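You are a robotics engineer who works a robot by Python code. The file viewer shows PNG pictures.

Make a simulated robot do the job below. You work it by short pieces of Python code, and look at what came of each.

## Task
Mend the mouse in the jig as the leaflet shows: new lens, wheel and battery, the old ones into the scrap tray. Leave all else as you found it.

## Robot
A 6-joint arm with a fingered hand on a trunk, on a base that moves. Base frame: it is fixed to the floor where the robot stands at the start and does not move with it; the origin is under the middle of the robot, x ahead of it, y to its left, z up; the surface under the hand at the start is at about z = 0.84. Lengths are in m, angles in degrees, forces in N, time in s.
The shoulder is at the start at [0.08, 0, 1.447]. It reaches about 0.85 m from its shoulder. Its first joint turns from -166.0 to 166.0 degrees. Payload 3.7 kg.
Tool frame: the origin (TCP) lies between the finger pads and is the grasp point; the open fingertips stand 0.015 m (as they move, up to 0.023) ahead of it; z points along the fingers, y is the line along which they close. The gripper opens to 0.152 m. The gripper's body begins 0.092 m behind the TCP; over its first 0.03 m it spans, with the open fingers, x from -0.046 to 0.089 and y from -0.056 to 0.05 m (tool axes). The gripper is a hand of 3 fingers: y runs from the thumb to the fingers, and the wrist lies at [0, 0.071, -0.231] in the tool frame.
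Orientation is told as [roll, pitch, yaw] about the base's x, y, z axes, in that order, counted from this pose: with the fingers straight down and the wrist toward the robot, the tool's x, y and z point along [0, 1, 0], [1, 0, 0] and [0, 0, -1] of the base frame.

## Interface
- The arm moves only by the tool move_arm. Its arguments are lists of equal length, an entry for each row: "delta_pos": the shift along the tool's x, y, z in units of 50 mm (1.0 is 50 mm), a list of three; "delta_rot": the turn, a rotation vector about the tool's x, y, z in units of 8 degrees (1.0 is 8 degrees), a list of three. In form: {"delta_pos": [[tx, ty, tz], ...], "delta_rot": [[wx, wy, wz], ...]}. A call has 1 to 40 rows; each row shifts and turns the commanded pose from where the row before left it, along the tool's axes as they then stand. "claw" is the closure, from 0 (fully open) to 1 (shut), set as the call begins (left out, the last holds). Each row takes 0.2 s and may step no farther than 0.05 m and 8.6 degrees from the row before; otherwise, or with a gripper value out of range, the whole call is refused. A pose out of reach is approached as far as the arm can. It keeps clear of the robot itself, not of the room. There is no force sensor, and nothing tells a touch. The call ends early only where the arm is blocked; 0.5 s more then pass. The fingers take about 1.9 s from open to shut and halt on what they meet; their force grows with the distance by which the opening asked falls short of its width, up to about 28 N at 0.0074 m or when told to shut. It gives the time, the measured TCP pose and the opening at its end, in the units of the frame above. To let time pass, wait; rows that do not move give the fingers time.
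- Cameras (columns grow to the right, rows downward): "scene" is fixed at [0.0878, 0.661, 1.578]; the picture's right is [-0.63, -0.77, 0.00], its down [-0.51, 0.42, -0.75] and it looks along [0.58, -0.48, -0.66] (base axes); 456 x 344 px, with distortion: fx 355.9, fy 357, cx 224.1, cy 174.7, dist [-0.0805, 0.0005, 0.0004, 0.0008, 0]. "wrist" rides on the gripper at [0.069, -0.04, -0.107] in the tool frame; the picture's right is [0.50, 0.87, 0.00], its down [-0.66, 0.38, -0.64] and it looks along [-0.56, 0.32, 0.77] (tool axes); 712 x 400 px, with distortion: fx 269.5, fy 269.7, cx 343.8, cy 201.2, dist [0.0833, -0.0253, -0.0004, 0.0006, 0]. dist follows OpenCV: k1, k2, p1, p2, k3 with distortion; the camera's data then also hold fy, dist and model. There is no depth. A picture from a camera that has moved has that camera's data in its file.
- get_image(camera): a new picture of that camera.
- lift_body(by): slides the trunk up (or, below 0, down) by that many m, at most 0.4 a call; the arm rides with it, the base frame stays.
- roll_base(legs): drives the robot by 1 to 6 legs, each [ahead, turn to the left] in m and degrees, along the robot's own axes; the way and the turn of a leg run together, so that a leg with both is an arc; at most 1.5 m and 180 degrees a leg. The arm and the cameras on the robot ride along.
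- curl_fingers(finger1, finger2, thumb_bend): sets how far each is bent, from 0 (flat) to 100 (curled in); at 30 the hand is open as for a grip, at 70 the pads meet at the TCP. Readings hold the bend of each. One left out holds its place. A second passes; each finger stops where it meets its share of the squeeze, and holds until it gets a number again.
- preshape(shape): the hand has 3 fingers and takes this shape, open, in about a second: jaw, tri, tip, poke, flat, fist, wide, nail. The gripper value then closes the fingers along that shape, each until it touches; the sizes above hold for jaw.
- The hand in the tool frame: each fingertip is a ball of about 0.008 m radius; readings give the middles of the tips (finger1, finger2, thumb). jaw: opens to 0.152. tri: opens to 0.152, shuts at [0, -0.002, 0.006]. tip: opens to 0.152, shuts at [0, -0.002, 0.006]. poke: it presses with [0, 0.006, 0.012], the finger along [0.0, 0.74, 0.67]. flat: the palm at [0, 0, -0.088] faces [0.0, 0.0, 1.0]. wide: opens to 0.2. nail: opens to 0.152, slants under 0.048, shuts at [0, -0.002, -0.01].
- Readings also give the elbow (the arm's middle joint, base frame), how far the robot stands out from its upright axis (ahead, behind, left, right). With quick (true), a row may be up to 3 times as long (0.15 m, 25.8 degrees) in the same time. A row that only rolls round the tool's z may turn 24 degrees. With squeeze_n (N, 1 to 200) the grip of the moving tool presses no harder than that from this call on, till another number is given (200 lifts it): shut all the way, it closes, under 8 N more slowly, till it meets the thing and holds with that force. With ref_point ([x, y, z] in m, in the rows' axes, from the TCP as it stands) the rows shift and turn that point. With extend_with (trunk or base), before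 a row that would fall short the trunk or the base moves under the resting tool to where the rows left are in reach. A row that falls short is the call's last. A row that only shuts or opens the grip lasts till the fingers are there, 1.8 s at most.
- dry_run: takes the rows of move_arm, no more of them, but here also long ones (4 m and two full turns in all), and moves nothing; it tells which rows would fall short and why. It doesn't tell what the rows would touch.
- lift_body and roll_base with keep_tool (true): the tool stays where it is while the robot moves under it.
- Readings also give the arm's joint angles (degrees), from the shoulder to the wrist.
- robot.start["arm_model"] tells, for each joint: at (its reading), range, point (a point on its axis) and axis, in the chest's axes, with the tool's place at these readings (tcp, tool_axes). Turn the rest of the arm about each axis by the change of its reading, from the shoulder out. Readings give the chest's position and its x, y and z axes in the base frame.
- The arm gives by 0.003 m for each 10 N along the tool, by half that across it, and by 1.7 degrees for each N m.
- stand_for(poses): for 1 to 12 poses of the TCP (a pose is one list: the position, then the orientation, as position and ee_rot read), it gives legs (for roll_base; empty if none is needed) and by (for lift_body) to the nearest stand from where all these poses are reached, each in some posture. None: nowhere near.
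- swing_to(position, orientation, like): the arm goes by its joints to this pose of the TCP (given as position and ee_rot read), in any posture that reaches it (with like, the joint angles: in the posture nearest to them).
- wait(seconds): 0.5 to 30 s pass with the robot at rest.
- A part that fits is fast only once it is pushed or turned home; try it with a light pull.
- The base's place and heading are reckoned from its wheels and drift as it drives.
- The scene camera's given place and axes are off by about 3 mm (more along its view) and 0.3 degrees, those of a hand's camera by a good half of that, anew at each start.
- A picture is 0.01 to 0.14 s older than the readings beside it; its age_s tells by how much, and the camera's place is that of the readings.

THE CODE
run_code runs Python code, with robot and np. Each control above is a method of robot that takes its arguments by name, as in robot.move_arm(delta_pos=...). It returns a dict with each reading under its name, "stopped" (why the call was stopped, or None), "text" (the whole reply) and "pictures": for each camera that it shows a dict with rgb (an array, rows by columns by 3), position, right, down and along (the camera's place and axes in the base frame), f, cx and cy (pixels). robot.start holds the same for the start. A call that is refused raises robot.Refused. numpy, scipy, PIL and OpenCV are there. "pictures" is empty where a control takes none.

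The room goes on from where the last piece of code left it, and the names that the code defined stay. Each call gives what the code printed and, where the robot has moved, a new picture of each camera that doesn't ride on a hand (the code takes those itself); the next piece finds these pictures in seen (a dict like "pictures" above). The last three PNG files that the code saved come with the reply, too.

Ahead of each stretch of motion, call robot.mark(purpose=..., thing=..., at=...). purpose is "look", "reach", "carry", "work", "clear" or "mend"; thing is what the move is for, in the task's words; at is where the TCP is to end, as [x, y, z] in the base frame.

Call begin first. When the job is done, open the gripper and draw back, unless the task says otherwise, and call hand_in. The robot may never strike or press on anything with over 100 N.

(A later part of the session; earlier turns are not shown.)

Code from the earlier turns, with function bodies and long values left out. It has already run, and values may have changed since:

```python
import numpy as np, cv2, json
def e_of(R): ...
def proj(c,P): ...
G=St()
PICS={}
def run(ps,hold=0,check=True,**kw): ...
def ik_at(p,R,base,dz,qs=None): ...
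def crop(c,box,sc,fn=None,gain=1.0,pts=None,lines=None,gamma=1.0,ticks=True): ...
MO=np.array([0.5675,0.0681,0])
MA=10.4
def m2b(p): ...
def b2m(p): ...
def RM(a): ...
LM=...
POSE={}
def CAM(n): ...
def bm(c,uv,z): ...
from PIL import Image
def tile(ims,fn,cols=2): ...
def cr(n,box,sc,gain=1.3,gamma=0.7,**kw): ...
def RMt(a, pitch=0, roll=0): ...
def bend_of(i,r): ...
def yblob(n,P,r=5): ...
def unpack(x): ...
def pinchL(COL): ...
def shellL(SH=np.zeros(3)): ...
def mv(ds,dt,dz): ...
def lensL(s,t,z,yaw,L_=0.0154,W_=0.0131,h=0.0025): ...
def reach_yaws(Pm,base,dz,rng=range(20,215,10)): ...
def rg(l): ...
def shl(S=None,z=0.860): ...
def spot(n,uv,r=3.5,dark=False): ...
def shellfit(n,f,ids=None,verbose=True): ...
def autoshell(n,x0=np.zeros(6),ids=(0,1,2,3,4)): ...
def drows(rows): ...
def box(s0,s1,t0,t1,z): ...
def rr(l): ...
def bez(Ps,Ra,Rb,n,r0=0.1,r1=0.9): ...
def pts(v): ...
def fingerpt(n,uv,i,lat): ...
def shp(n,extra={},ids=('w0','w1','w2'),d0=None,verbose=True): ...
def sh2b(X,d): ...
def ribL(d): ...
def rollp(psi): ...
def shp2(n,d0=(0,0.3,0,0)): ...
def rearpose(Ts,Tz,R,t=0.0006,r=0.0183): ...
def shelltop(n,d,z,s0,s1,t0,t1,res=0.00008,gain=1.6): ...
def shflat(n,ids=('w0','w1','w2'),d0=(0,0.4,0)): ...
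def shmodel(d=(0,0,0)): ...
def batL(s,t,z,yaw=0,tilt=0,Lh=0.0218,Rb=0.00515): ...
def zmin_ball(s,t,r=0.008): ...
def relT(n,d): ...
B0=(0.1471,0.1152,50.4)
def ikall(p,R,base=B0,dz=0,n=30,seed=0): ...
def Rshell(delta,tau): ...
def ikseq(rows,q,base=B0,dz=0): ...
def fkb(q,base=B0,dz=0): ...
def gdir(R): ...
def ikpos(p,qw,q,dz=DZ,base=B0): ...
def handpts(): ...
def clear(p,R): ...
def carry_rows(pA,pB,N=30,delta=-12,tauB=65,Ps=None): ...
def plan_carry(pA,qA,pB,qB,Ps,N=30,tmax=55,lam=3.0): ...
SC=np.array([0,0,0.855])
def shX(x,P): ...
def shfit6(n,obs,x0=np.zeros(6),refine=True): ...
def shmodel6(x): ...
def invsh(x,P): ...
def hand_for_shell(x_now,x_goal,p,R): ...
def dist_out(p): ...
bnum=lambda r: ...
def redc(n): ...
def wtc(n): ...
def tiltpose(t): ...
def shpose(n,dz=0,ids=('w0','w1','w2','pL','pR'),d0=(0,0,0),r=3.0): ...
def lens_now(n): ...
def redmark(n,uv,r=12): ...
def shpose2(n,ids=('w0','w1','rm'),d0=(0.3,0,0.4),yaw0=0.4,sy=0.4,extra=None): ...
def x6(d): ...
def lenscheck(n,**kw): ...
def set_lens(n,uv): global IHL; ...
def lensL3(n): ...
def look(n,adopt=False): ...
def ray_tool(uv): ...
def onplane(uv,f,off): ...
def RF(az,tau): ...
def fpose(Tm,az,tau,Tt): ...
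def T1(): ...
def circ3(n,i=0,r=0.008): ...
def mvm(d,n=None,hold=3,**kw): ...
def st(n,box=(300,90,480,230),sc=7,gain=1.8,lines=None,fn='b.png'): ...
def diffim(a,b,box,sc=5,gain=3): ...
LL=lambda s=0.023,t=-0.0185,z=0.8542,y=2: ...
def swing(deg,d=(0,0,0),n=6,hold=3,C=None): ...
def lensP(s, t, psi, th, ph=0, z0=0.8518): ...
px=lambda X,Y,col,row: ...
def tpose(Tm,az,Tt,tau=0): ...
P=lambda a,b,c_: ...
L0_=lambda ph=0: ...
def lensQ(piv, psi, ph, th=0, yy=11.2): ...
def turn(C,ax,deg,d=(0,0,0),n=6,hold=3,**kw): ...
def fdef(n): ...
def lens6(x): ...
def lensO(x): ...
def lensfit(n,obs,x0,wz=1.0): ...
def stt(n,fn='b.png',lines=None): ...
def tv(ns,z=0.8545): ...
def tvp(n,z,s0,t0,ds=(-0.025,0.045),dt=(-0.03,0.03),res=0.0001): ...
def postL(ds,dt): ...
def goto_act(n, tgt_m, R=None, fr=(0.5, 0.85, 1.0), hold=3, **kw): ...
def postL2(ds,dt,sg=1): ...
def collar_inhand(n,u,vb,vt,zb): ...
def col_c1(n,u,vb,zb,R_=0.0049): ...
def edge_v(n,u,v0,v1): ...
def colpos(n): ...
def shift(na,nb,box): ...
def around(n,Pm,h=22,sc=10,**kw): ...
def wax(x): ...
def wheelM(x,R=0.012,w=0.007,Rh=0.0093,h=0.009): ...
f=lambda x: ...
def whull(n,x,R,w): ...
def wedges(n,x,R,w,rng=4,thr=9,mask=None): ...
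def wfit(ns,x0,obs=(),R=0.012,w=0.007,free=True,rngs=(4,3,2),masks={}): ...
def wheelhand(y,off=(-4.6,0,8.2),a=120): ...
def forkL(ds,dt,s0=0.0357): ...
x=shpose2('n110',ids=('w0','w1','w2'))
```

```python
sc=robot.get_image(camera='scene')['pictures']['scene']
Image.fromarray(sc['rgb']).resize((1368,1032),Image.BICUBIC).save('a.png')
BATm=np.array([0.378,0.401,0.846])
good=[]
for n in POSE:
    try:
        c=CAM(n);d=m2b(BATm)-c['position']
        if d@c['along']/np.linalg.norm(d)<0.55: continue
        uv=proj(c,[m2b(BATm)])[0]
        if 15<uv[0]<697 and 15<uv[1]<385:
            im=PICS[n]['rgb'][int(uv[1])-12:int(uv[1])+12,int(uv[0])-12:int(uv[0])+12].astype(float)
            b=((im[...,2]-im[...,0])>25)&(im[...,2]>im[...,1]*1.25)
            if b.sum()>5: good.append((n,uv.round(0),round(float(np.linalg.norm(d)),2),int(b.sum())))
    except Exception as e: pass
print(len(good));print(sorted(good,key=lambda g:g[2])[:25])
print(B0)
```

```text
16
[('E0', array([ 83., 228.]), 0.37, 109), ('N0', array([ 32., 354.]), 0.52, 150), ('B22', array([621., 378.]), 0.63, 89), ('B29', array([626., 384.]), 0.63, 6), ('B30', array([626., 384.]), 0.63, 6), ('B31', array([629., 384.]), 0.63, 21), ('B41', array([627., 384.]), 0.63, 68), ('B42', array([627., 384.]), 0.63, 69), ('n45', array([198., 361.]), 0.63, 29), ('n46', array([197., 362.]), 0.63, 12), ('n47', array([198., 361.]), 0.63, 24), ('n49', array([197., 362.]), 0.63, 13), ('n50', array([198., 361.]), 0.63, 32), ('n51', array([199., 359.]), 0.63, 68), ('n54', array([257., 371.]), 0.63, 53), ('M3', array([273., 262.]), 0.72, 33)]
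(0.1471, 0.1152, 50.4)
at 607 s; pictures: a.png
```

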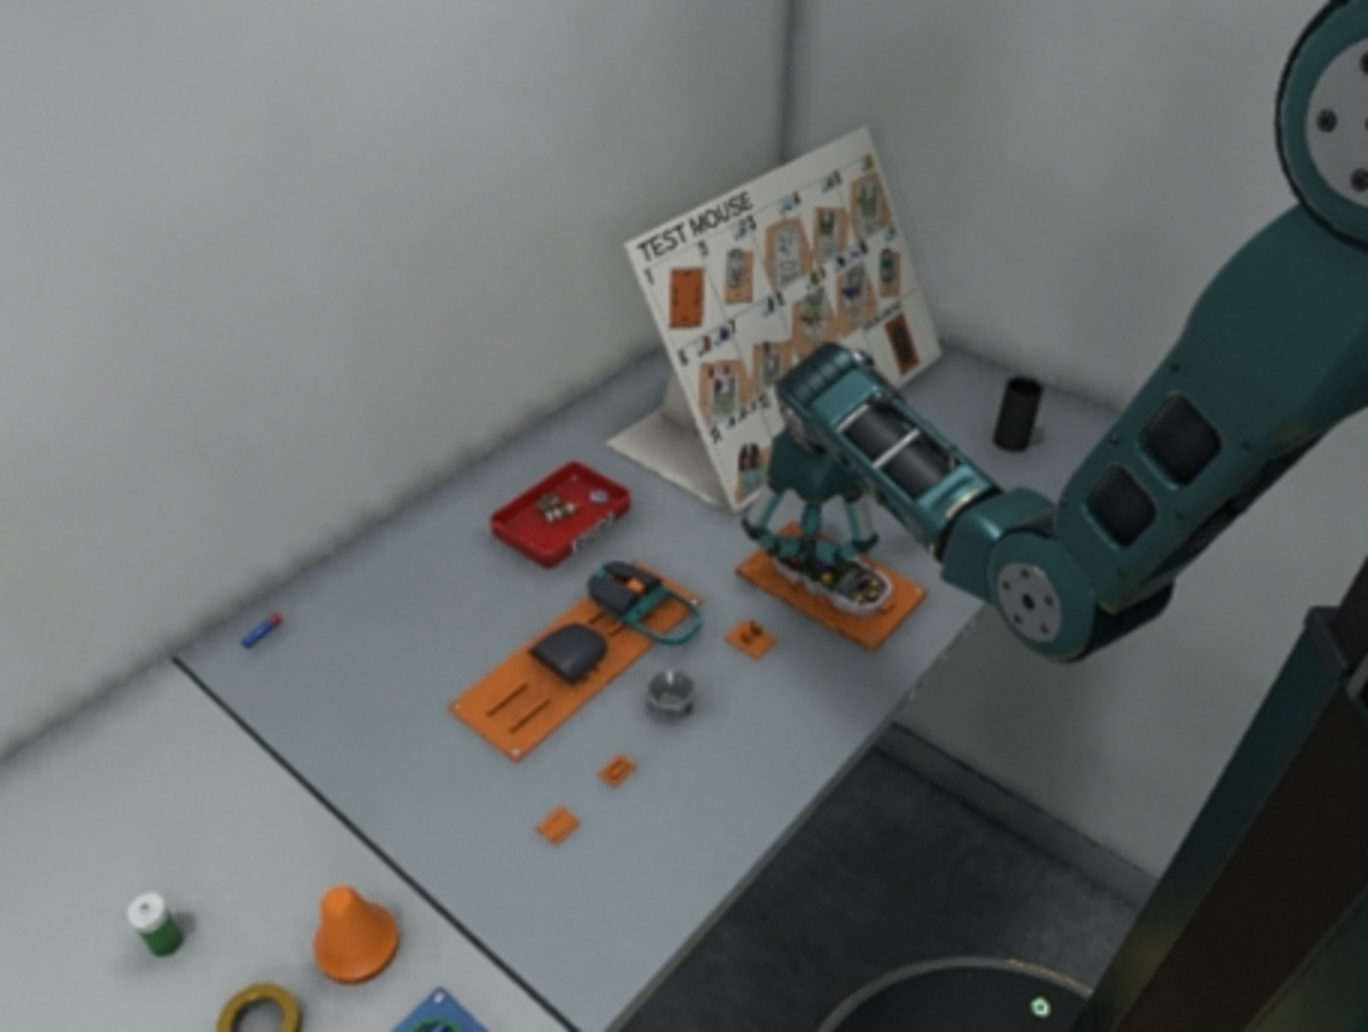

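```python
print(type(SC), list(SC.keys()) if isinstance(SC,dict) else SC)
PICS['sc_bat']=dict(sc)
ims=[around(n,BATm,h=30,sc=9,gain=1.4) for n in ['E0','N0','n51']]
ims.append(np.array(crop(sc,(57,180,117,240),9,gain=1.4,gamma=0.7)))
tile(ims,'a.png',2)
Image.fromarray(PICS['E0']['rgb']).resize((1424,800),Image.BICUBIC).save('b.png')
print({k:v for k,v in G.last.items() if k not in ('text','pictures')})
```

```text
<class 'numpy.ndarray'> [0.    0.    0.855]
{'stopped': None, 'clock': 605.7, 'position': [0.5998, 0.0721, 0.871], 'ee_rot': [-0.4, -0.1, 130.4], 'grip_width': 0.0212, 'shape': 'nail', 'bend': [71.0, 71.0, 56.0], 'fingertips': [[0.0162, 0.0089, -0.0097], [-0.016, 0.0088, -0.0098], [0.0002, -0.0189, -0.0103]], 'joint angles': [58.7, 10.0, 0.0, 84.0, -27.8, -64.5, -133.0], 'elbow': [0.2923, 0.1662, 1.1159], "joints allow a turn about the tool's z of": [320.0, -30.0], 'trunk travel left (down, up)': [-0.809, 0.031], 'robot x, y, heading': [0.1471, 0.1152, 50.4], 'stands out': [0.328, 0.268, 0.304, 0.451], 'chest position': [0.149, 0.115, 1.449], 'chest axes': [[0.6377, 0.7703, 0.0], [-0.7703, 0.6377, 0.0001], [0.0, -0.0001, 1.0]]}
at 607 s; pictures: a.png, b.png
```

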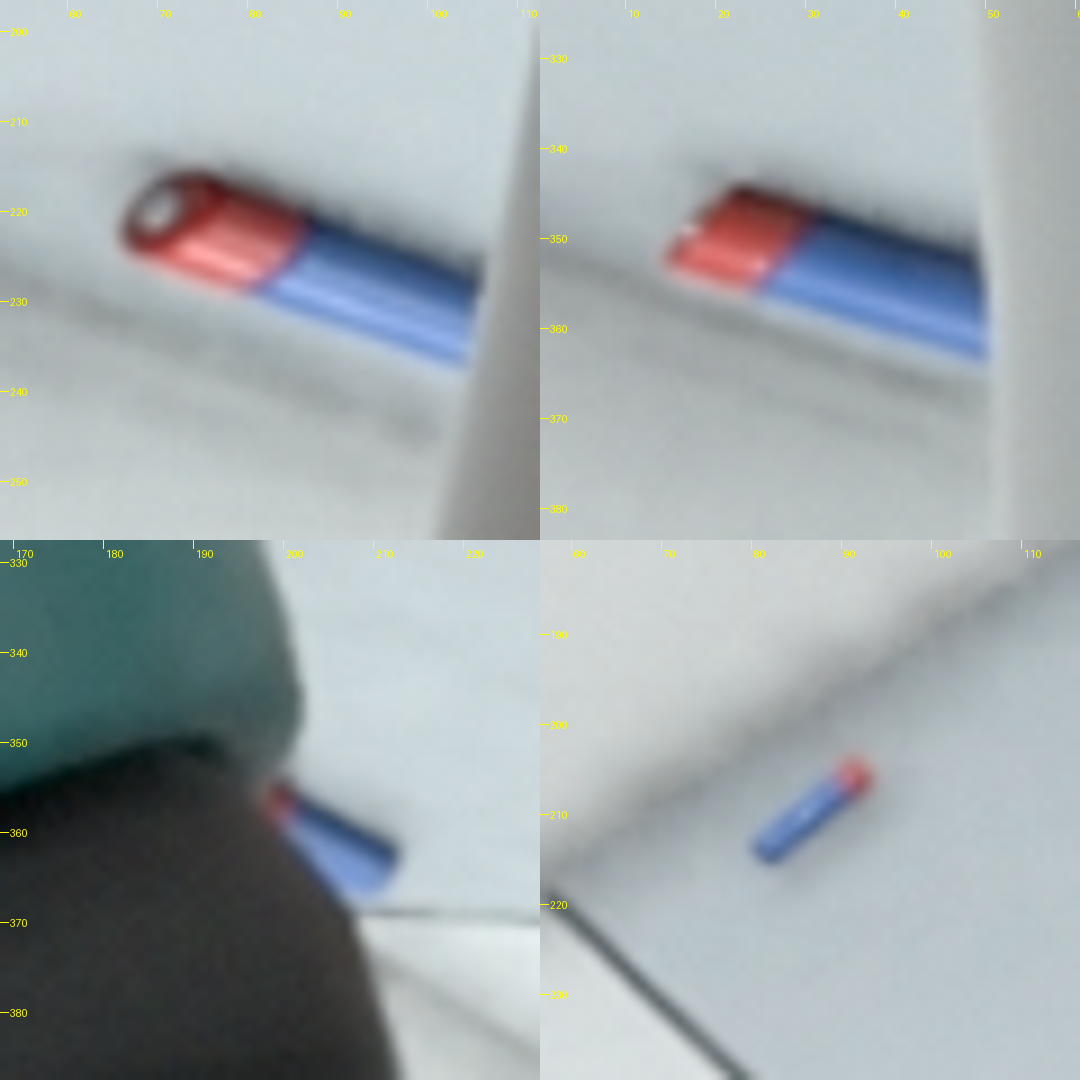

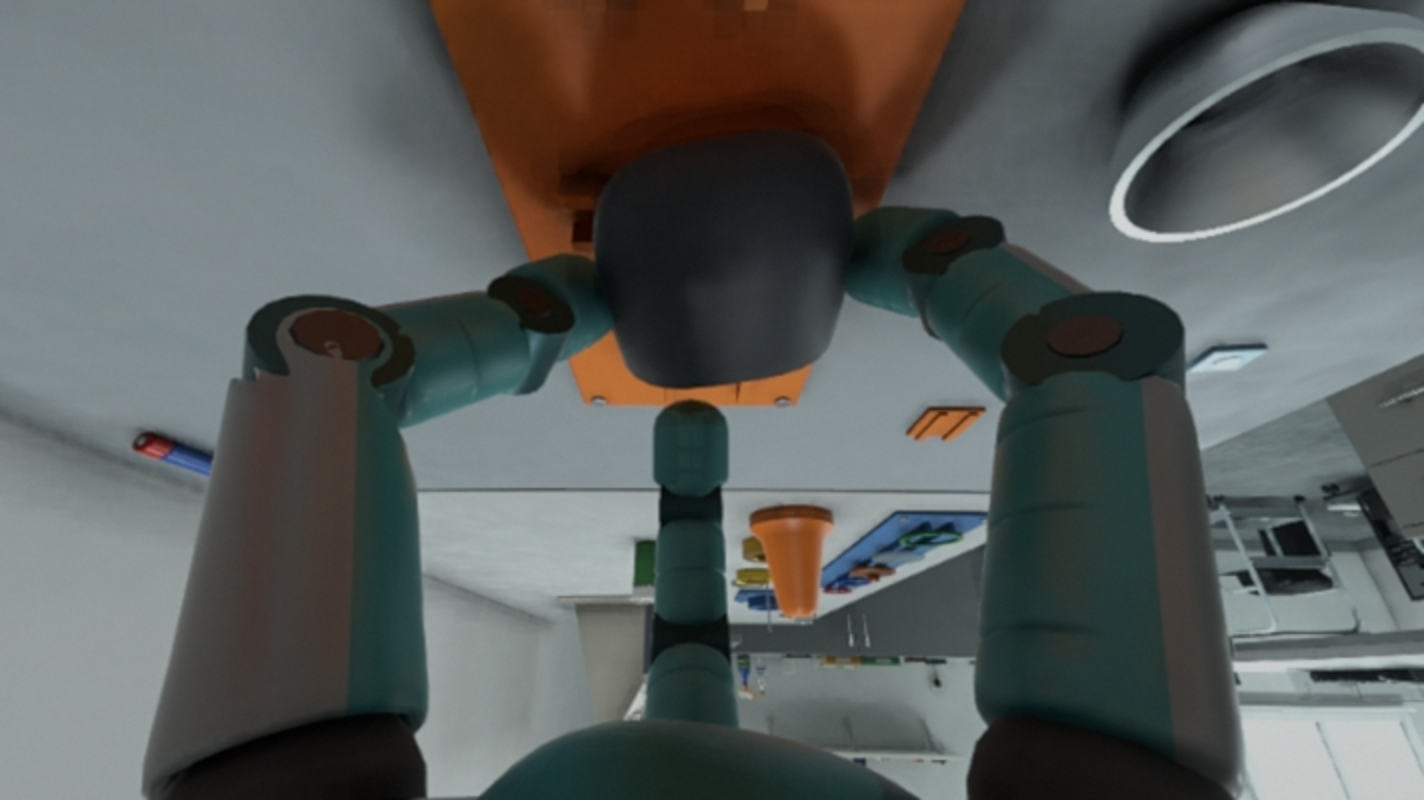

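```python
print('scene ends',(bm(sc,[(92.4,205.3),(81.0,214.2)],0.8462)*1e3).round(1))
print('wall',(bm(sc,[(57.3,216.5),(87,198.3),(117,180.5),(170,148),(10,248)],0.841)*1e3).round(1))
print('corner',(bm(sc,[(57.6,218.8)],0.841)*1e3).round(1))
print('E0 red end',(bm(CAM('E0'),[(70.8,219.8)],0.8462)*1e3).round(1),'N0',(bm(CAM('N0'),[(18,348.6)],0.8462)*1e3).round(1),'n51 blue',(bm(CAM('n51'),[(210,364.2)],0.8462)*1e3).round(1))
print('E0 wall',(bm(CAM('E0'),[(55,228),(100,244),(5,211)],0.841)*1e3).round(1))
s0=robot.start['pictures']['scene']
tile([np.array(crop(s0,(40,150,260,320),3,gain=1.2)),np.array(crop(sc,(40,150,260,320),3,gain=1.2))],'a.png',2)
# landmarks seen by the scene camera, for its offset
print({k:(b2m(v)*1e3).round(1).tolist() for k,v in LM.items()})
```

```text
scene ends [[376.1 381.3 846.2]
 [371.4 422.7 846.2]]
wall [[420.9 470.9 841. ]
 [418.2 373.3 841. ]
 [413.5 266.7 841. ]
 [409.2  45.3 841. ]
 [417.6 615.  841. ]]
corner [[412.4 475.  841. ]]
E0 red end [[371.6 380.4 846.2]] N0 [[375.2 385.1 846.2]] n51 blue [[372.1 428.5 846.2]]
E0 wall [[418.2 414.6 841. ]
 [416.6 468.5 841. ]
 [422.3 372.9 841. ]]
{'jFR': [73.7, -41.8, 849.8], 'jFL': [73.7, 41.8, 849.8], 'jRL': [-73.7, 41.8, 849.8], 'jRR': [-73.8, -41.8, 849.8], 'r1': [86.0, 106.0, 846.5], 'r2': [166.5, 110.2, 841.0], 'p_RLcorner': [-81.2, 48.6, 847.3], 'p_FRcorner': [80.1, -49.4, 847.6], 'p_dpiFR': [17.3, -4.7, 881.2], 'p_dpiFL': [16.7, 4.5, 882.1], 'p_dpiRR': [3.0, -4.9, 882.1], 'p_dpiRL': [3.1, 4.3, 882.2], 'p_seamR': [0.6, -28.6, 867.0], 'p_wheelaxle': [15.8, 101.9, 857.2], 'p_restc': [80.5, 100.0, 843.1], 'p_restc2': [167.4, 98.6, 844.4], 'p_r2': [162.5, 106.2, 845.9], 'p_r4': [162.8, 342.9, 845.3], 'p_rib2b': [93.9, 245.7, 851.9], 'p_rib2a': [152.8, 228.0, 852.7], 'p_rib3bL': [130.5,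 330.2, 851.6], 'p_rib3bR': [134.0, 285.5, 851.7], 'p_rib1aR': [115.6, 111.4, 852.1], 'p_rib1aL': [113.5, 192.7, 851.4], 'p_r3': [87.4, 341.9, 845.7], 'p_wR': [-39.6, -13.2, 857.8], 'p_wM': [-46.6, 0.4, 858.9], 'p_wL': [-39.6, 14.5, 859.1], 'p_hR': [-4.9, -13.6, 866.4], 'p_hL': [-4.5, 14.4, 866.3], 'p_cR': [-10.4, -25.2, 867.0], 'p_cL': [-10.1, 25.6, 867.3], 'p_ribRR': [-27.2, -14.1, 856.7], 'p_ribRL': [-27.1, 14.8, 857.2], 'p_rcv': [-31.7, -5.4, 864.0], 'p_dpiFRb': [16.8, -4.6, 881.9]}
at 607 s; pictures: a.png
```

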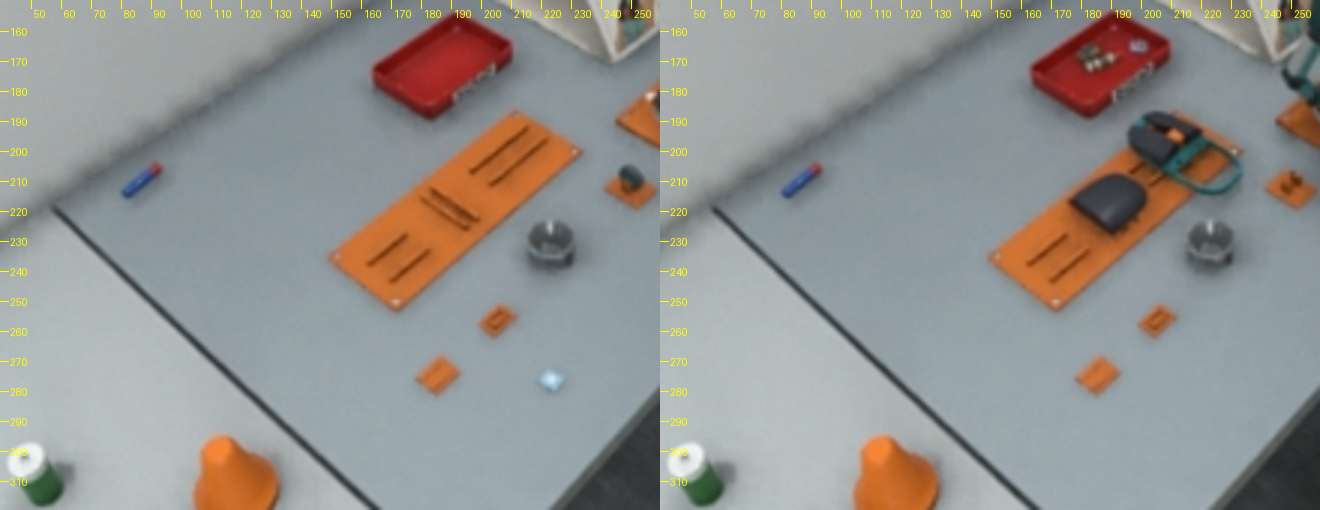

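```python
Image.fromarray(PICS['n73']['rgb']).resize((1424,800),Image.BICUBIC).save('a.png')
Image.fromarray(PICS['n111']['rgb']).resize((1424,800),Image.BICUBIC).save('b.png')
def tool_ray(n,uv):
    c=CAM(n);p,R=POSE[n];z=b2m(c['position'])[2]-0.05;X=m2b(bm(c,[uv],z)[0]);o=R.T@(c['position']-p);d=R.T@(X-c['position']);return o,d/np.linalg.norm(d)
def on_finger(n,uv,which,hw):
    # finger plane: radial u, side v (toward the camera)
    u={'th':np.array([0,-1.,0]),'f1':np.array([0.866,0.5,0])}[which];v={'th':np.array([1.,0,0]),'f1':np.array([0.5,-0.866,0])}[which]
    o,d=tool_ray(n,uv);k=(hw*1e-3-o@v)/(d@v);X=o+k*d;return (round(X@u*1e3,1),round(X[2]*1e3,1))
for hw in (9,11,13):
    print(hw,'n103 th big',on_finger('n103',(163,166.5),'th',hw),'knuckle',on_finger('n103',(265.5,150),'th',hw-1),'f1 big',on_finger('n103',(531,170),'f1',hw),'knuckle',on_finger('n103',(428.5,149.5),'f1',hw-1))
print(PICS['n103']['tips'])
```

```text
9 n103 th big (np.float64(61.2), np.float64(-43.4)) knuckle (np.float64(39.9), np.float64(-13.7)) f1 big (np.float64(60.8), np.float64(-44.7)) knuckle (np.float64(40.8), np.float64(-14.1))
11 n103 th big (np.float64(60.5), np.float64(-45.5)) knuckle (np.float64(39.9), np.float64(-16.8)) f1 big (np.float64(60.1), np.float64(-46.7)) knuckle (np.float64(40.8), np.float64(-17.1))
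13 n103 th big (np.float64(59.8), np.float64(-47.6)) knuckle (np.float64(39.9), np.float64(-19.8)) f1 big (np.float64(59.3), np.float64(-48.7)) knuckle (np.float64(40.7), np.float64(-20.1))
[[ 0.0156  0.0088 -0.0093]
 [-0.0161  0.0091 -0.0097]
 [ 0.0001 -0.0175 -0.0101]]
at 607 s; pictures: a.png, b.png
```

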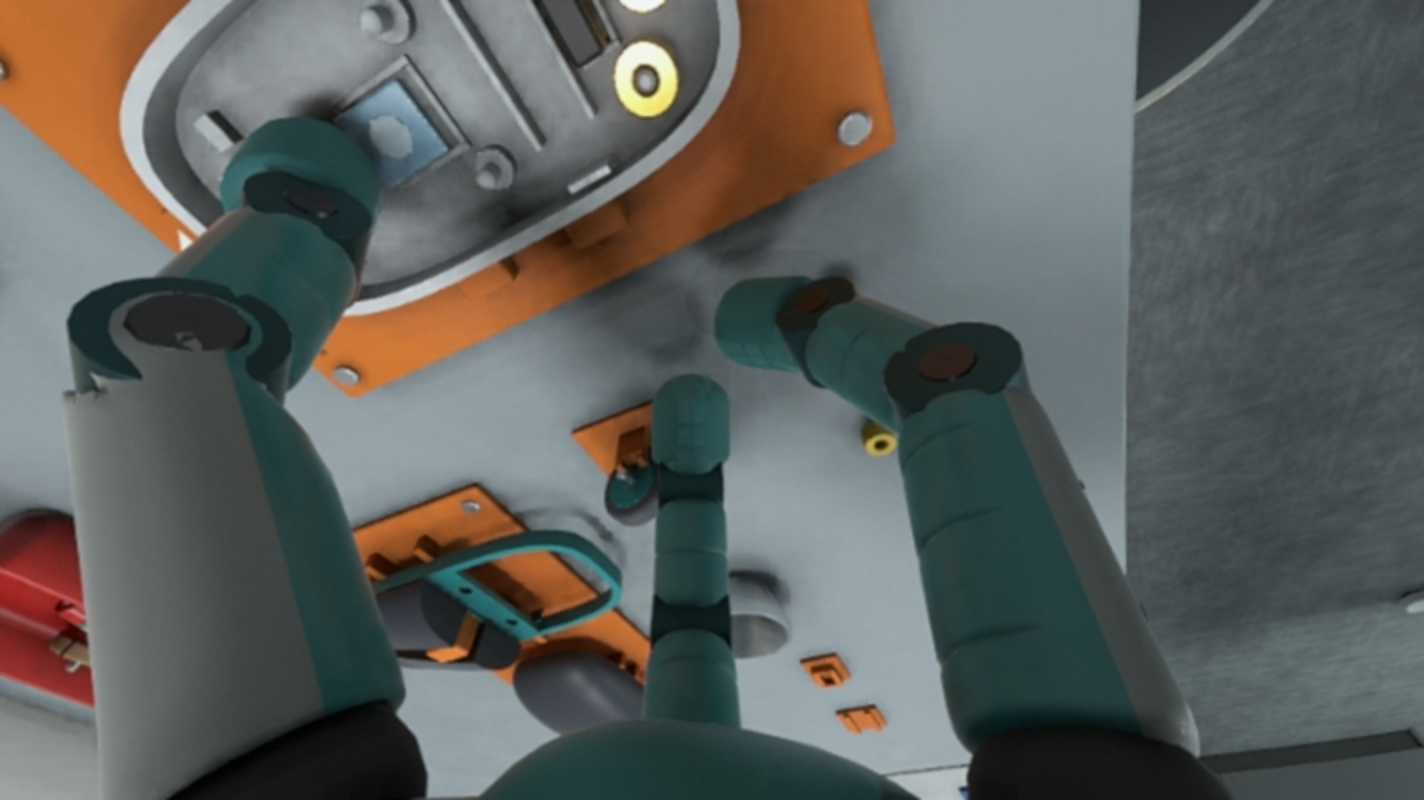

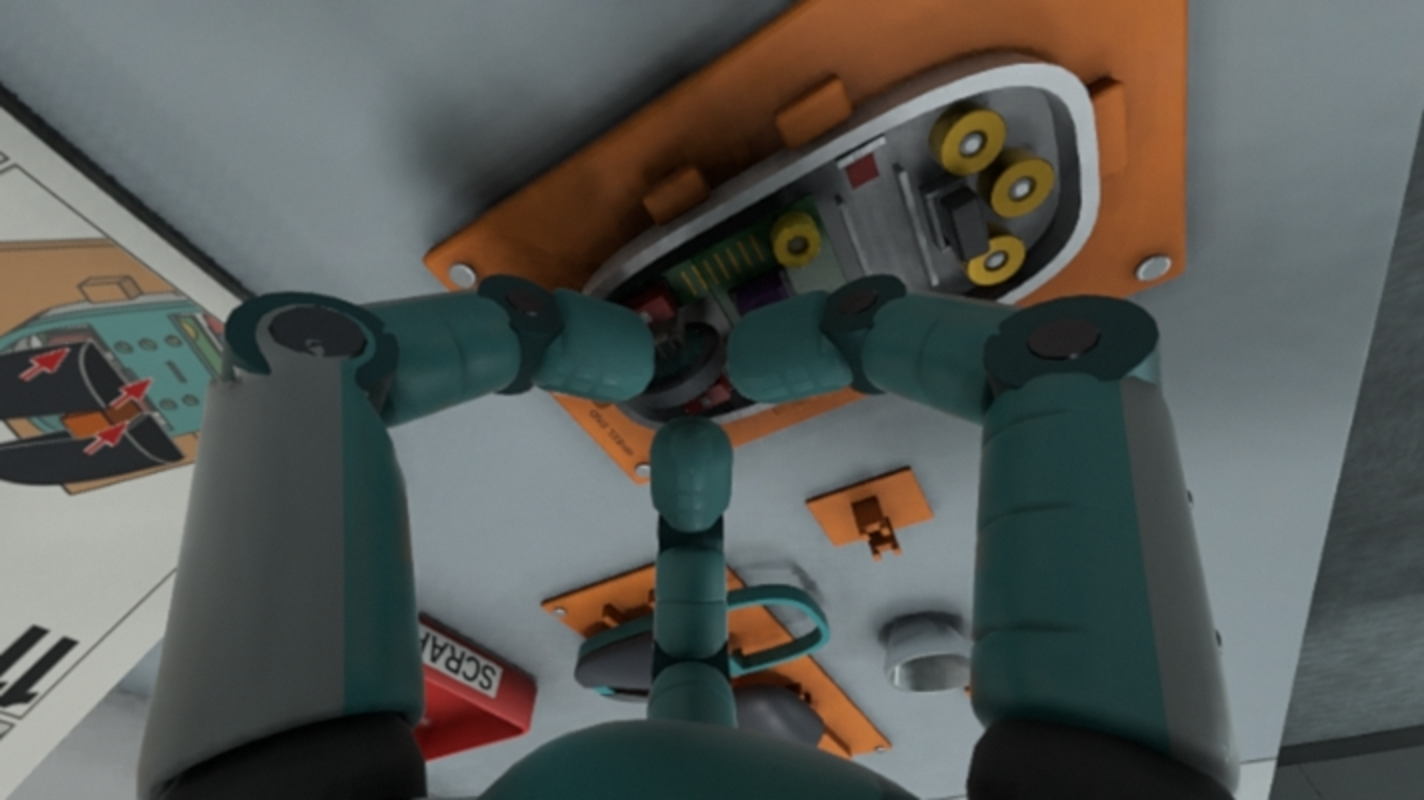

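```python
pb=m2b((0.3765,0.403,0.8445));Rb=RMt(120,-12,0)
print(pb,e_of(Rb),'tool z',b2m(MO+Rb[:,2]))
def base_adv(d,turn=0): 
    h=np.radians(B0[2]+turn);return (B0[0]+d*np.cos(h),B0[1]+d*np.sin(h),B0[2]+turn)
for d in (0,0.03,0.05,0.07,0.09,0.11,0.13,0.15):
    row=[]
    for dz in (0,-0.05,-0.1,-0.15,-0.2,-0.25,-0.3,-0.35):
        q,e=ik_at(pb,Rb,base_adv(d),dz)[:2];row.append('%5.1f/%3.0f'%(e*1e3,q[3]))
    print(d,' '.join(row))
r=robot.stand_for(poses=[list(pb)+list(e_of(Rb))]);print(r['text'])
r=robot.stand_for(poses=[list(pb)+list(e_of(Rb)),list(m2b((-0.017,0,0.862)))+list(e_of(RM(120)))]);print(r['text'])
print(robot.start['text'][:1500] if 'text' in robot.start else robot.start.keys())
```

```text
[0.8665 0.5317 0.8445] [-10.4302   5.967  129.8446] tool z [ 0.2079  0.     -0.9781]
0 156105.5/ 13 133420.6/ 13 113868.0/ 13 97566.7/ 13 84513.6/ 13 74609.5/ 13 67705.7/ 13 63642.7/ 13
0.03 135270.1/ 13 112482.1/ 13 92981.8/ 13 76856.5/ 13 64054.9/ 13 54435.7/ 13 47825.2/ 13 44057.2/ 13
0.05 121632.2/ 13 98791.3/ 13 79341.7/ 13 63341.5/ 13 50703.1/ 13 41258.1/ 13 34821.0/ 13 31225.8/ 13
0.07 108203.7/ 13 85321.9/ 13 65932.9/ 13 50059.0/ 13 37574.3/ 13 28285.9/ 13 22000.9/ 13 18556.9/ 13
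0.09 94990.7/ 13 72079.0/ 13 52757.4/ 13 37006.2/ 13 24660.8/ 13 15507.8/ 13 9351.0/ 13 6035.3/ 13
0.11 81999.2/ 13 59066.8/ 13 39815.6/ 13 24178.7/ 13 11953.8/ 13 2911.9/ 13   0.0/ 28   0.0/ 34
0.13 69234.6/ 13 46288.7/ 13 27106.8/ 13 11570.8/ 13   0.0/ 19   0.0/ 38   0.0/ 46   0.0/ 49
0.15 56702.1/ 13 33747.1/ 13 14629.0/ 13   0.0/ 21   0.0/ 42   0.0/ 51   0.0/ 57   0.0/ 60
legs: [[0.0, -18.4], [0.2372, 0.0], [0.0, 18.4]]
by: -0.3
legs: [[0.3, 0.0]]
by: -0.2
clock: 0.0
position: [0.5159, -0.1396, 0.9225]
ee_rot: [0.0, -0.1, 0.2]
grip_width: 0.1518
shape: jaw
bend: [30.0, 30.0, 30.0]
fingertips: [[0.0727, 0.042, 0.0061], [-0.0726, 0.0414, 0.0062], [0.0, -0.0841, 0.0062]]
joint angles: [15.4, 48.7, 0.0, 27.9, -10.9, -115.2, -16.6]
elbow: [0.3516, -0.0731, 1.2495]
trunk travel left (down, up): [-0.808, 0.032]
robot x, y, heading: [0.0002, 0.0049, 0.0]
stands out: [0.645, 0.268, 0.304, 0.304]
chest position: [0.0005, 0.0004, 1.4476]
chest axes: [[1.0, 0.0, 0.0], [0.0, 1.0, 0.0], [0.0, 0.0, 1.0]]
at 607 s; pictures: scene
```

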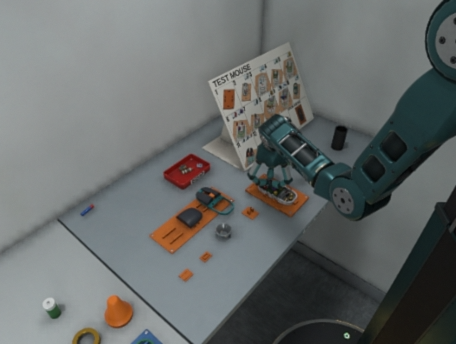

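```python
def bcirc(c,R,z,n=60):
    a=np.linspace(0,2*np.pi,n);return np.c_[c[0]+R*np.cos(a),c[1]+R*np.sin(a),0*a+z]
def vis(c,X):
    d=(X-c['position']);return X[(d@c['along'])/np.linalg.norm(d,axis=1)>0.72]
def hb(b,x,y,z): 
    h=np.radians(b[2]);return np.array([b[0]+x*np.cos(h)-y*np.sin(h),b[1]+x*np.sin(h)+y*np.cos(h),z])
Ls=[(vis(sc,bcirc(B0,0.268,z)),col) for z,col in ((0.0,'red'),(0.15,'orange'),(0.3,'yellow'))]
Ls+=[(vis(sc,np.array([hb(B0,0,0,z) for z in np.linspace(0.3,1.5,30)])),'cyan'),(vis(sc,np.array([hb(B0,0.1,0,z) for z in np.linspace(0.3,1.5,30)])),'lime'),(vis(sc,np.array([hb(B0,0.05,0,z) for z in np.linspace(0.3,1.5,30)])),'white')]
Ls+=[(m2b(np.array([[-0.125,t,0.841] for t in np.linspace(-0.3,0.475,20)])),'magenta')]
Ls=[l for l in Ls if len(l[0])>1]
crop(sc,(0,0,456,344),3,'a.png',gain=1.8,gamma=0.7,lines=Ls,ticks=False)
crop(robot.start['pictures']['scene'],(0,0,456,344),3,'b.png',gain=1.8,gamma=0.7,ticks=False)
print([k for k in PICS][:60])
```

```text
['L1', 'L2', 'L3', 'M1', 'M2', 'M3', 'C0', 'C1', 'C2', 'C3', 'C4', 'C5', 'C6', 'S6', 'C7', 'C8', 'C9', 'C10', 'C11', 'C12', 'C13', 'C14', 'C15', 'D0', 'D1', 'D2', 'D3', 'S7', 'D4', 'D5', 'D6', 'D7', 'E0', 'E1', 'E2', 'E3', 'E4', 'E5', 'F0', 'F1', 'F2', 'F3', 'F4', 'F5', 'F6', 'F7', 'F8', 'F9', 'G0', 'G1', 'G2', 'G3', 'G4', 'G5', 'H0', 'H1', 'H2', 'H3', 'H4', 'H5']
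at 607 s; pictures: a.png, b.png
```

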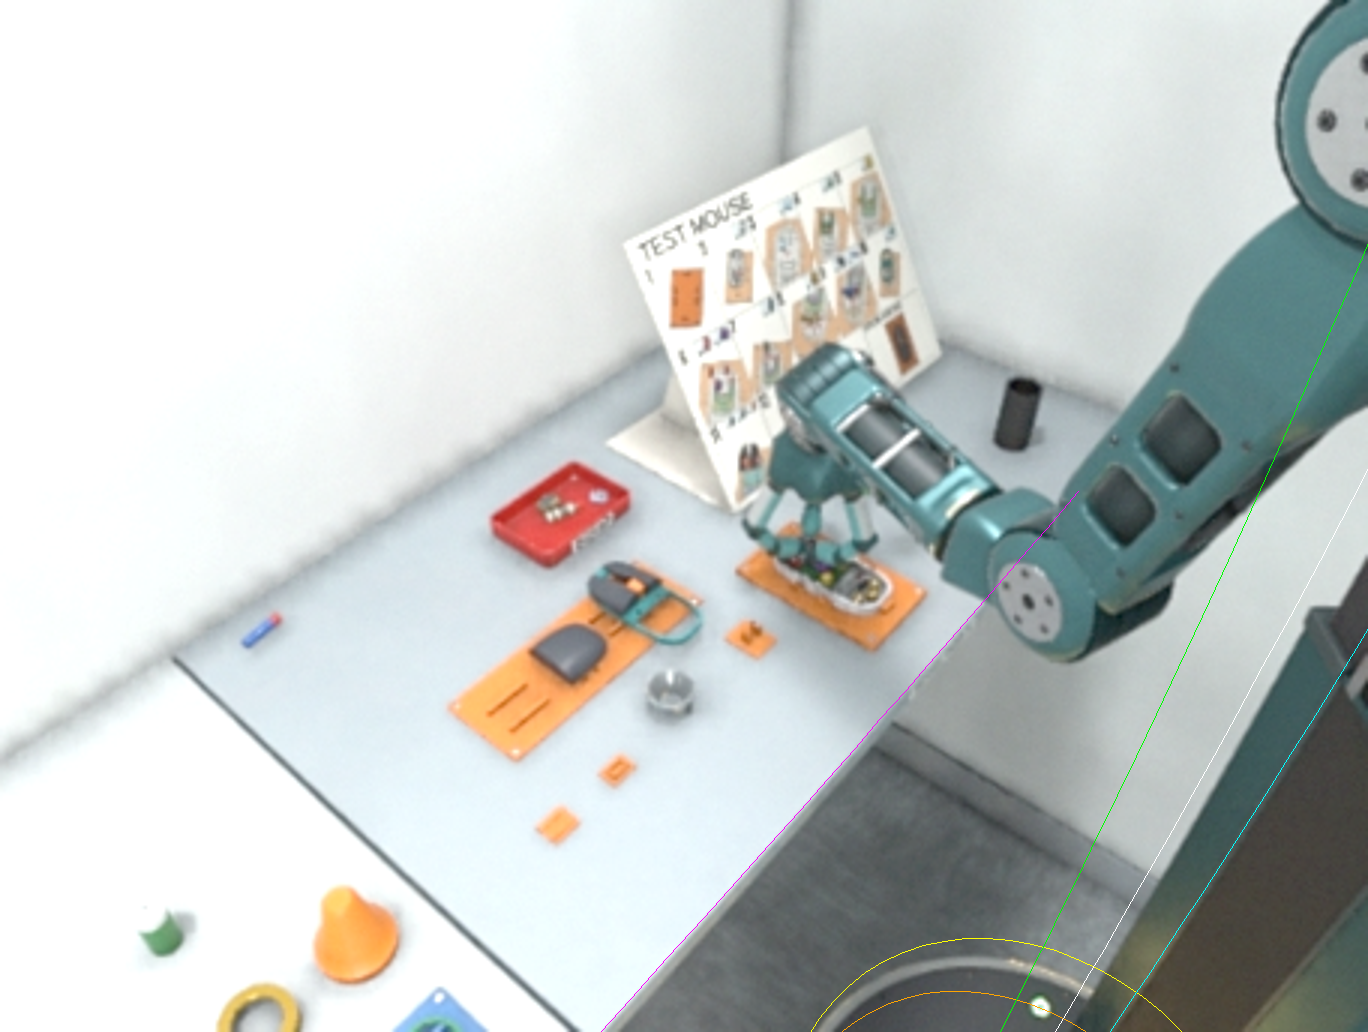

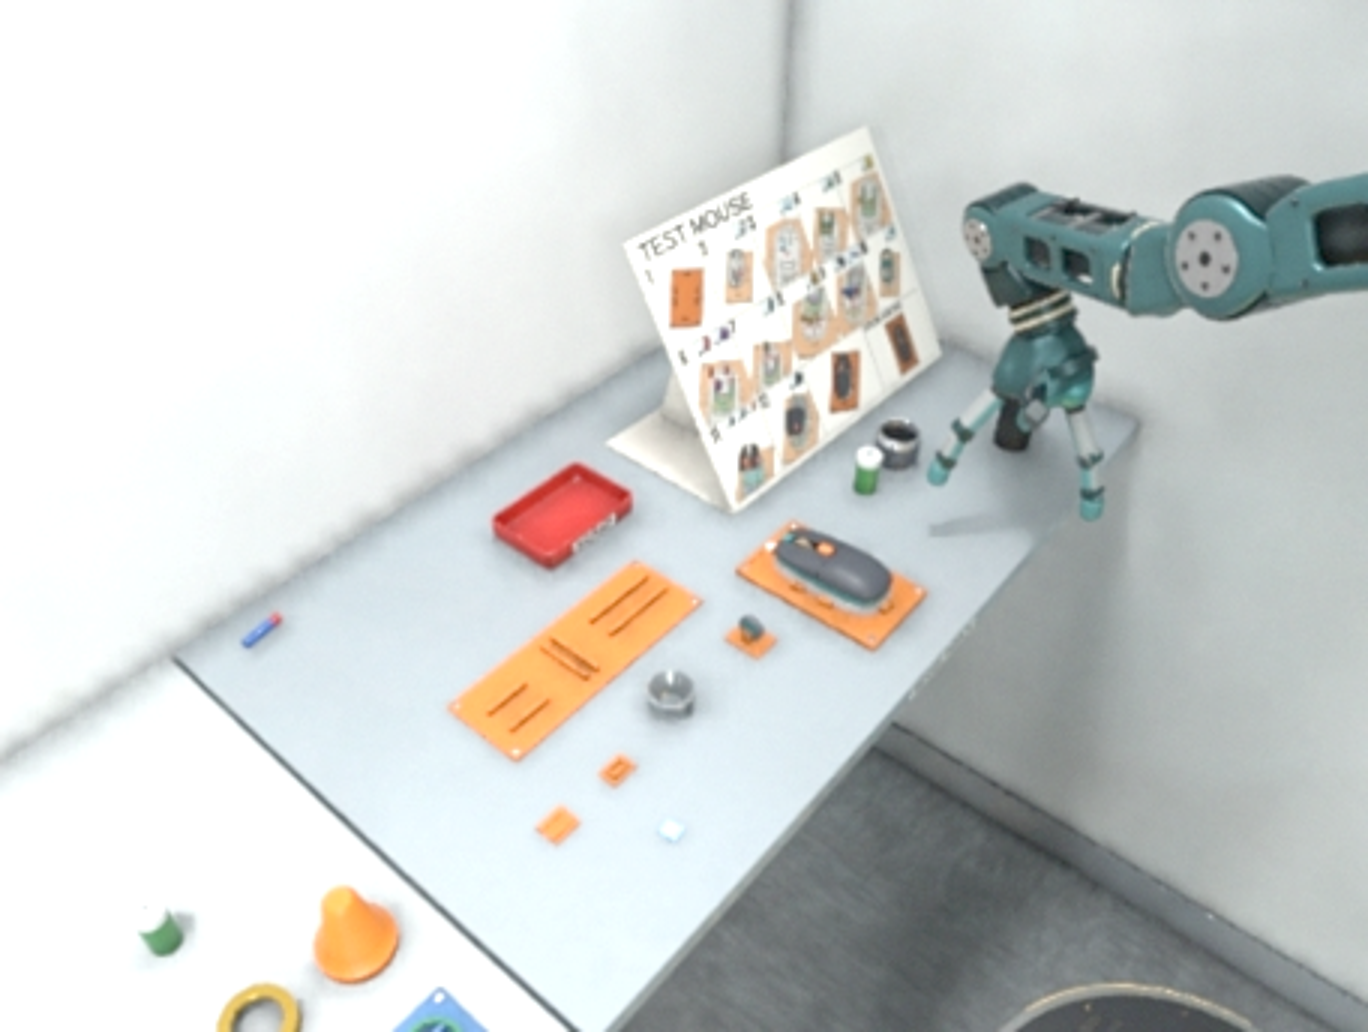

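```python
for n in list(PICS)[:110]:
    if n in POSE and n[0] in 'CDEFGH':
        T=PICS[n].get('tips')
        print(n,(b2m(POSE[n][0])*1e3).round(1),(e_of(POSE[n][1])-[0,0,MA]).round(1),None if T is None else ((np.hypot(T[:,0],T[:,1])*1e3).round(1),(T[:,2]*1e3).round(1)))
```

```text
C0 [-26.   28.5 916.4] [-0.3 -0.  89.9] (array([69.7, 69.7, 70.8]), array([6.8, 6.9, 6.1]))
C1 [-26.4  27.9 916.7] [-0.3 -0.3 90. ] (array([36.9, 36.5, 72.9]), array([6.6, 6.8, 5.7]))
C3 [-26.4  29.3 876.3] [ 0.2  0.1 90. ] (array([25. , 23.4, 72.9]), array([5.6, 5.5, 5.7]))
C4 [-27.6  26.9 876.5] [ 0.2  0.1 90.1] (array([25. , 23.4, 72.9]), array([5.6, 5.5, 5.7]))
C5 [-27.8  26.5 877.3] [ 0.1  0.1 90.1] (array([14.3, 18.4, 58.1]), array([8.3, 8.7, 6.4]))
C6 [-28.2  27.3 882.7] [ 0.1  0.1 90.1] (array([14.3, 18.4, 59.1]), array([8.3, 8.7, 5. ]))
C7 [-26.9  25.6 876.6] [ 0.   0.3 90. ] (array([14.5, 17.5, 58.6]), array([6.1, 8. , 5.4]))
C8 [-27.6  25.2 881.1] [ 0.  -1.1 90. ] (array([23.9, 26.5, 63.6]), array([6.1, 6.8, 6.4]))
C9 [-27.5  25.7 881.1] [ 0.  -1.1 90. ] (array([15.1, 17.2, 60. ]), array([7.1, 5.5, 6.3]))
C10 [-27.6  25.5 887.1] [-0.  -1.2 89.9] (array([14. , 19.9, 59.1]), array([6.5, 6.5, 6.8]))
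C11 [-28.6  24.7 879.7] [ 0. -1. 90.] (array([22.4, 24.4, 63.4]), array([4.7, 6.5, 6.5]))
C12 [-28.5  24.5 881.5] [-0.1 -1.1 90. ] (array([16.2, 21.9, 55.4]), array([8.6, 8.1, 5.4]))
C13 [-28.4  23.6 886.8] [-0.  -1.1 90. ] (array([16.2, 22.1, 54.5]), array([8.6, 9.9, 6. ]))
C14 [-28.8  24.3 877.4] [-0.1 -0.7 90. ] (array([14. , 18.2, 55.9]), array([8.1, 8.5, 7. ]))
C15 [-28.9  23.9 881.2] [ 0.1 -1.2 90. ] (array([14. , 20. , 54.8]), array([8.1, 9. , 5. ]))
D0 [293.1  77.6 966.6] [ 60.  -19.3 -79.4] (array([42. , 30.9, 47.8]), array([6.5, 6.9, 5.5]))
D1 [288.2  78.4 945.7] [ 97.1 -21.9 -93.3] (array([42. , 30.9, 47.8]), array([6.5, 6.9, 5.5]))
D2 [288.2  78.4 945.7] [ 97.1 -21.9 -93.3] (array([42. , 30.9, 47.8]), array([6.5, 6.9, 5.5]))
D3 [ -7.1  -2.  890.7] [-10.3  -5.5  60.2] (array([36.6, 23.7, 32. ]), array([5.6, 5.9, 5.9]))
D4 [225.1  80.6 975.8] [ 53.6 -42.5 -57.5] (array([42. , 30.9, 47.8]), array([6.5, 6.9, 5.5]))
D5 [ -8.8  -1.9 885. ] [-20.7 -11.3  62. ] (array([41.7, 24.9, 36.1]), array([8.5, 5. , 5.7]))
D6 [ -7.1  -3.3 887. ] [-15.2  -8.   60.8] (array([43.2, 24.6, 33.7]), array([8.8, 5.6, 5.4]))
D7 [ -7.2  -1.5 901. ] [-14.3  -7.9  60.7] (array([40.4, 24. , 36.9]), array([7. , 6.6, 5.3]))
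E0 [125.3 258.  878.9] [-20.6 -11.5 152.2] (array([47.2, 24. , 29.1]), array([8.9, 6.6, 5.2]))
E1 [133.5 255.7 873.5] [-16.8 -16.2 145.8] (array([47.2, 24. , 29.1]), array([8.9, 6.6, 5.2]))
E2 [134. 255. 868.] [-16.2 -16.4 145.8] (array([47.2, 24. , 29.1]), array([8.9, 6.6, 5.2]))
E3 [134.3 255.1 867.5] [-16.2 -16.3 145.8] (array([48.1, 24. , 29.1]), array([8.9, 6.6, 5.2]))
E4 [136.7 252.9 869.1] [-16.6 -16.  145.7] (array([58.1, 24. , 43.1]), array([8.5, 6.6, 7. ]))
E5 [134.5 255.  886.7] [-16.5 -16.7 145.8] (array([59.2, 24. , 40.6]), array([7.4, 6.6, 7.1]))
F0 [-21.8  12.5 904.9] [ 0.2  0.  90. ] (array([75.4, 74.3, 74.6]), array([6.8, 5.9, 7.3]))
F1 [-23.9  -0.1 894.6] [  6.3  -3.7 119.9] (array([52.8, 52.8, 53.1]), array([5.7, 5.7, 6.6]))
F2 [-24.5   0.4 877.8] [ 12.1  -6.8 119.2] (array([10.2, 51. , 51.7]), array([5.5, 6.6, 5.8]))
F3 [-22.9   0.2 877.8] [ 17.  -11.2 118.4] (array([ 8.5, 44.6, 49.2]), array([6.6, 7. , 5.5]))
F4 [-23.3   1.2 878.7] [ 15.   -8.4 118.9] (array([ 8.5, 39.1, 42.6]), array([6.6, 8. , 5.8]))
F5 [-22.7   0.1 877.8] [ 17.3 -11.3 118.4] (array([ 8.5, 39.1, 39.9]), array([6.6, 6.1, 6.9]))
F6 [-24.2  -0.1 878.7] [ 12.8  -8.8 119.1] (array([ 8.5, 39.4, 41.2]), array([6.6, 6.3, 6.7]))
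F7 [-25.3   0.5 884.8] [ 12.6  -8.8 119.2] (array([ 8.6, 39.7, 39.8]), array([6.7, 5.8, 7.5]))
F8 [-25.   -0.3 910.5] [ 12.5  -8.7 119.1] (array([ 8.6, 41.7, 37.8]), array([6.7, 5.4, 7.6]))
F9 [-25.   -0.3 910.5] [ 12.5  -8.7 119.1] (array([ 8.6, 41.7, 37.8]), array([6.7, 5.4, 7.6]))
G0 [ 81.1 146.7 878.6] [ 11.6  -8.4 121.7] (array([ 8.6, 41.7, 37.8]), array([6.7, 5.4, 7.6]))
G1 [ 81.1 146.7 868.6] [ 11.5  -8.3 121.6] (array([ 8.6, 42.8, 37.8]), array([6.7, 6.2, 7.6]))
G2 [ 89.6 147.2 872.1] [ 16.7 -10.1 121.2] (array([ 8.6, 42.8, 37.8]), array([6.7, 6.2, 7.6]))
G3 [ 86.8 147.2 867. ] [ 11.7  -7.2 121.9] (array([ 8.6, 42.8, 37.8]), array([6.7, 6.2, 7.6]))
G4 [ 86.8 147.  867.5] [ 11.7  -7.2 121.9] (array([ 8.6, 46.2, 45.9]), array([6.7, 6.4, 5.9]))
G5 [ 88.1 148.1 887.5] [ 11.6  -7.3 122. ] (array([ 8.6, 46.8, 44.7]), array([6.7, 6.1, 6.8]))
H0 [ 29.2  -0.7 905.5] [ 0.1 -0.2 90. ] (array([61.5, 61. , 61.3]), array([6.5, 6.1, 6.4]))
H1 [ 38.3 -10.  889.3] [ 2.9 -0.1 90. ] (array([25. , 25.4, 28. ]), array([5. , 5.6, 4.7]))
H2 [ 37.2  -9.6 877.1] [ 2.9 -0.2 90. ] (array([28.3, 28.1, 27.4]), array([5.2, 5.5, 5.8]))
H3 [ 39.3  -8.9 877.7] [ 3.   0.1 90.1] (array([26.5, 20.6, 27.4]), array([5.8, 7. , 5.8]))
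H4 [ 38.4  -9.4 878.9] [ 3.1  0.2 90. ] (array([24.9, 21.7, 27.4]), array([ 7.3, 10. ,  5.8]))
H5 [ 39.2  -9.5 880.3] [ 5.9 -0.1 90. ] (array([23.6, 20.7, 27.4]), array([8.4, 9.2, 5.8]))
H6 [ 38.7  -9.8 885. ] [ 6.1 -0.1 90.1] (array([21.6, 20.8, 29. ]), array([9.6, 8.8, 5.8]))
H7 [ 38.9  -9.8 885.1] [ 6.2 -0.1 90.1] (array([21.6, 20.8, 29. ]), array([9.6, 8.8, 5.8]))
H8 [ 38.8  -9.8 885. ] [ 6.2 -0.1 90.1] (array([30.1, 28. , 29. ]), array([8.8, 7.8, 5.8]))
H9 [ 37.5 -11.7 877.7] [ 4.7  0.  90. ] (array([28.3, 28.1, 29. ]), array([7.4, 5.4, 5.8]))
at 607 s; pictures: none, as the robot has not moved
```

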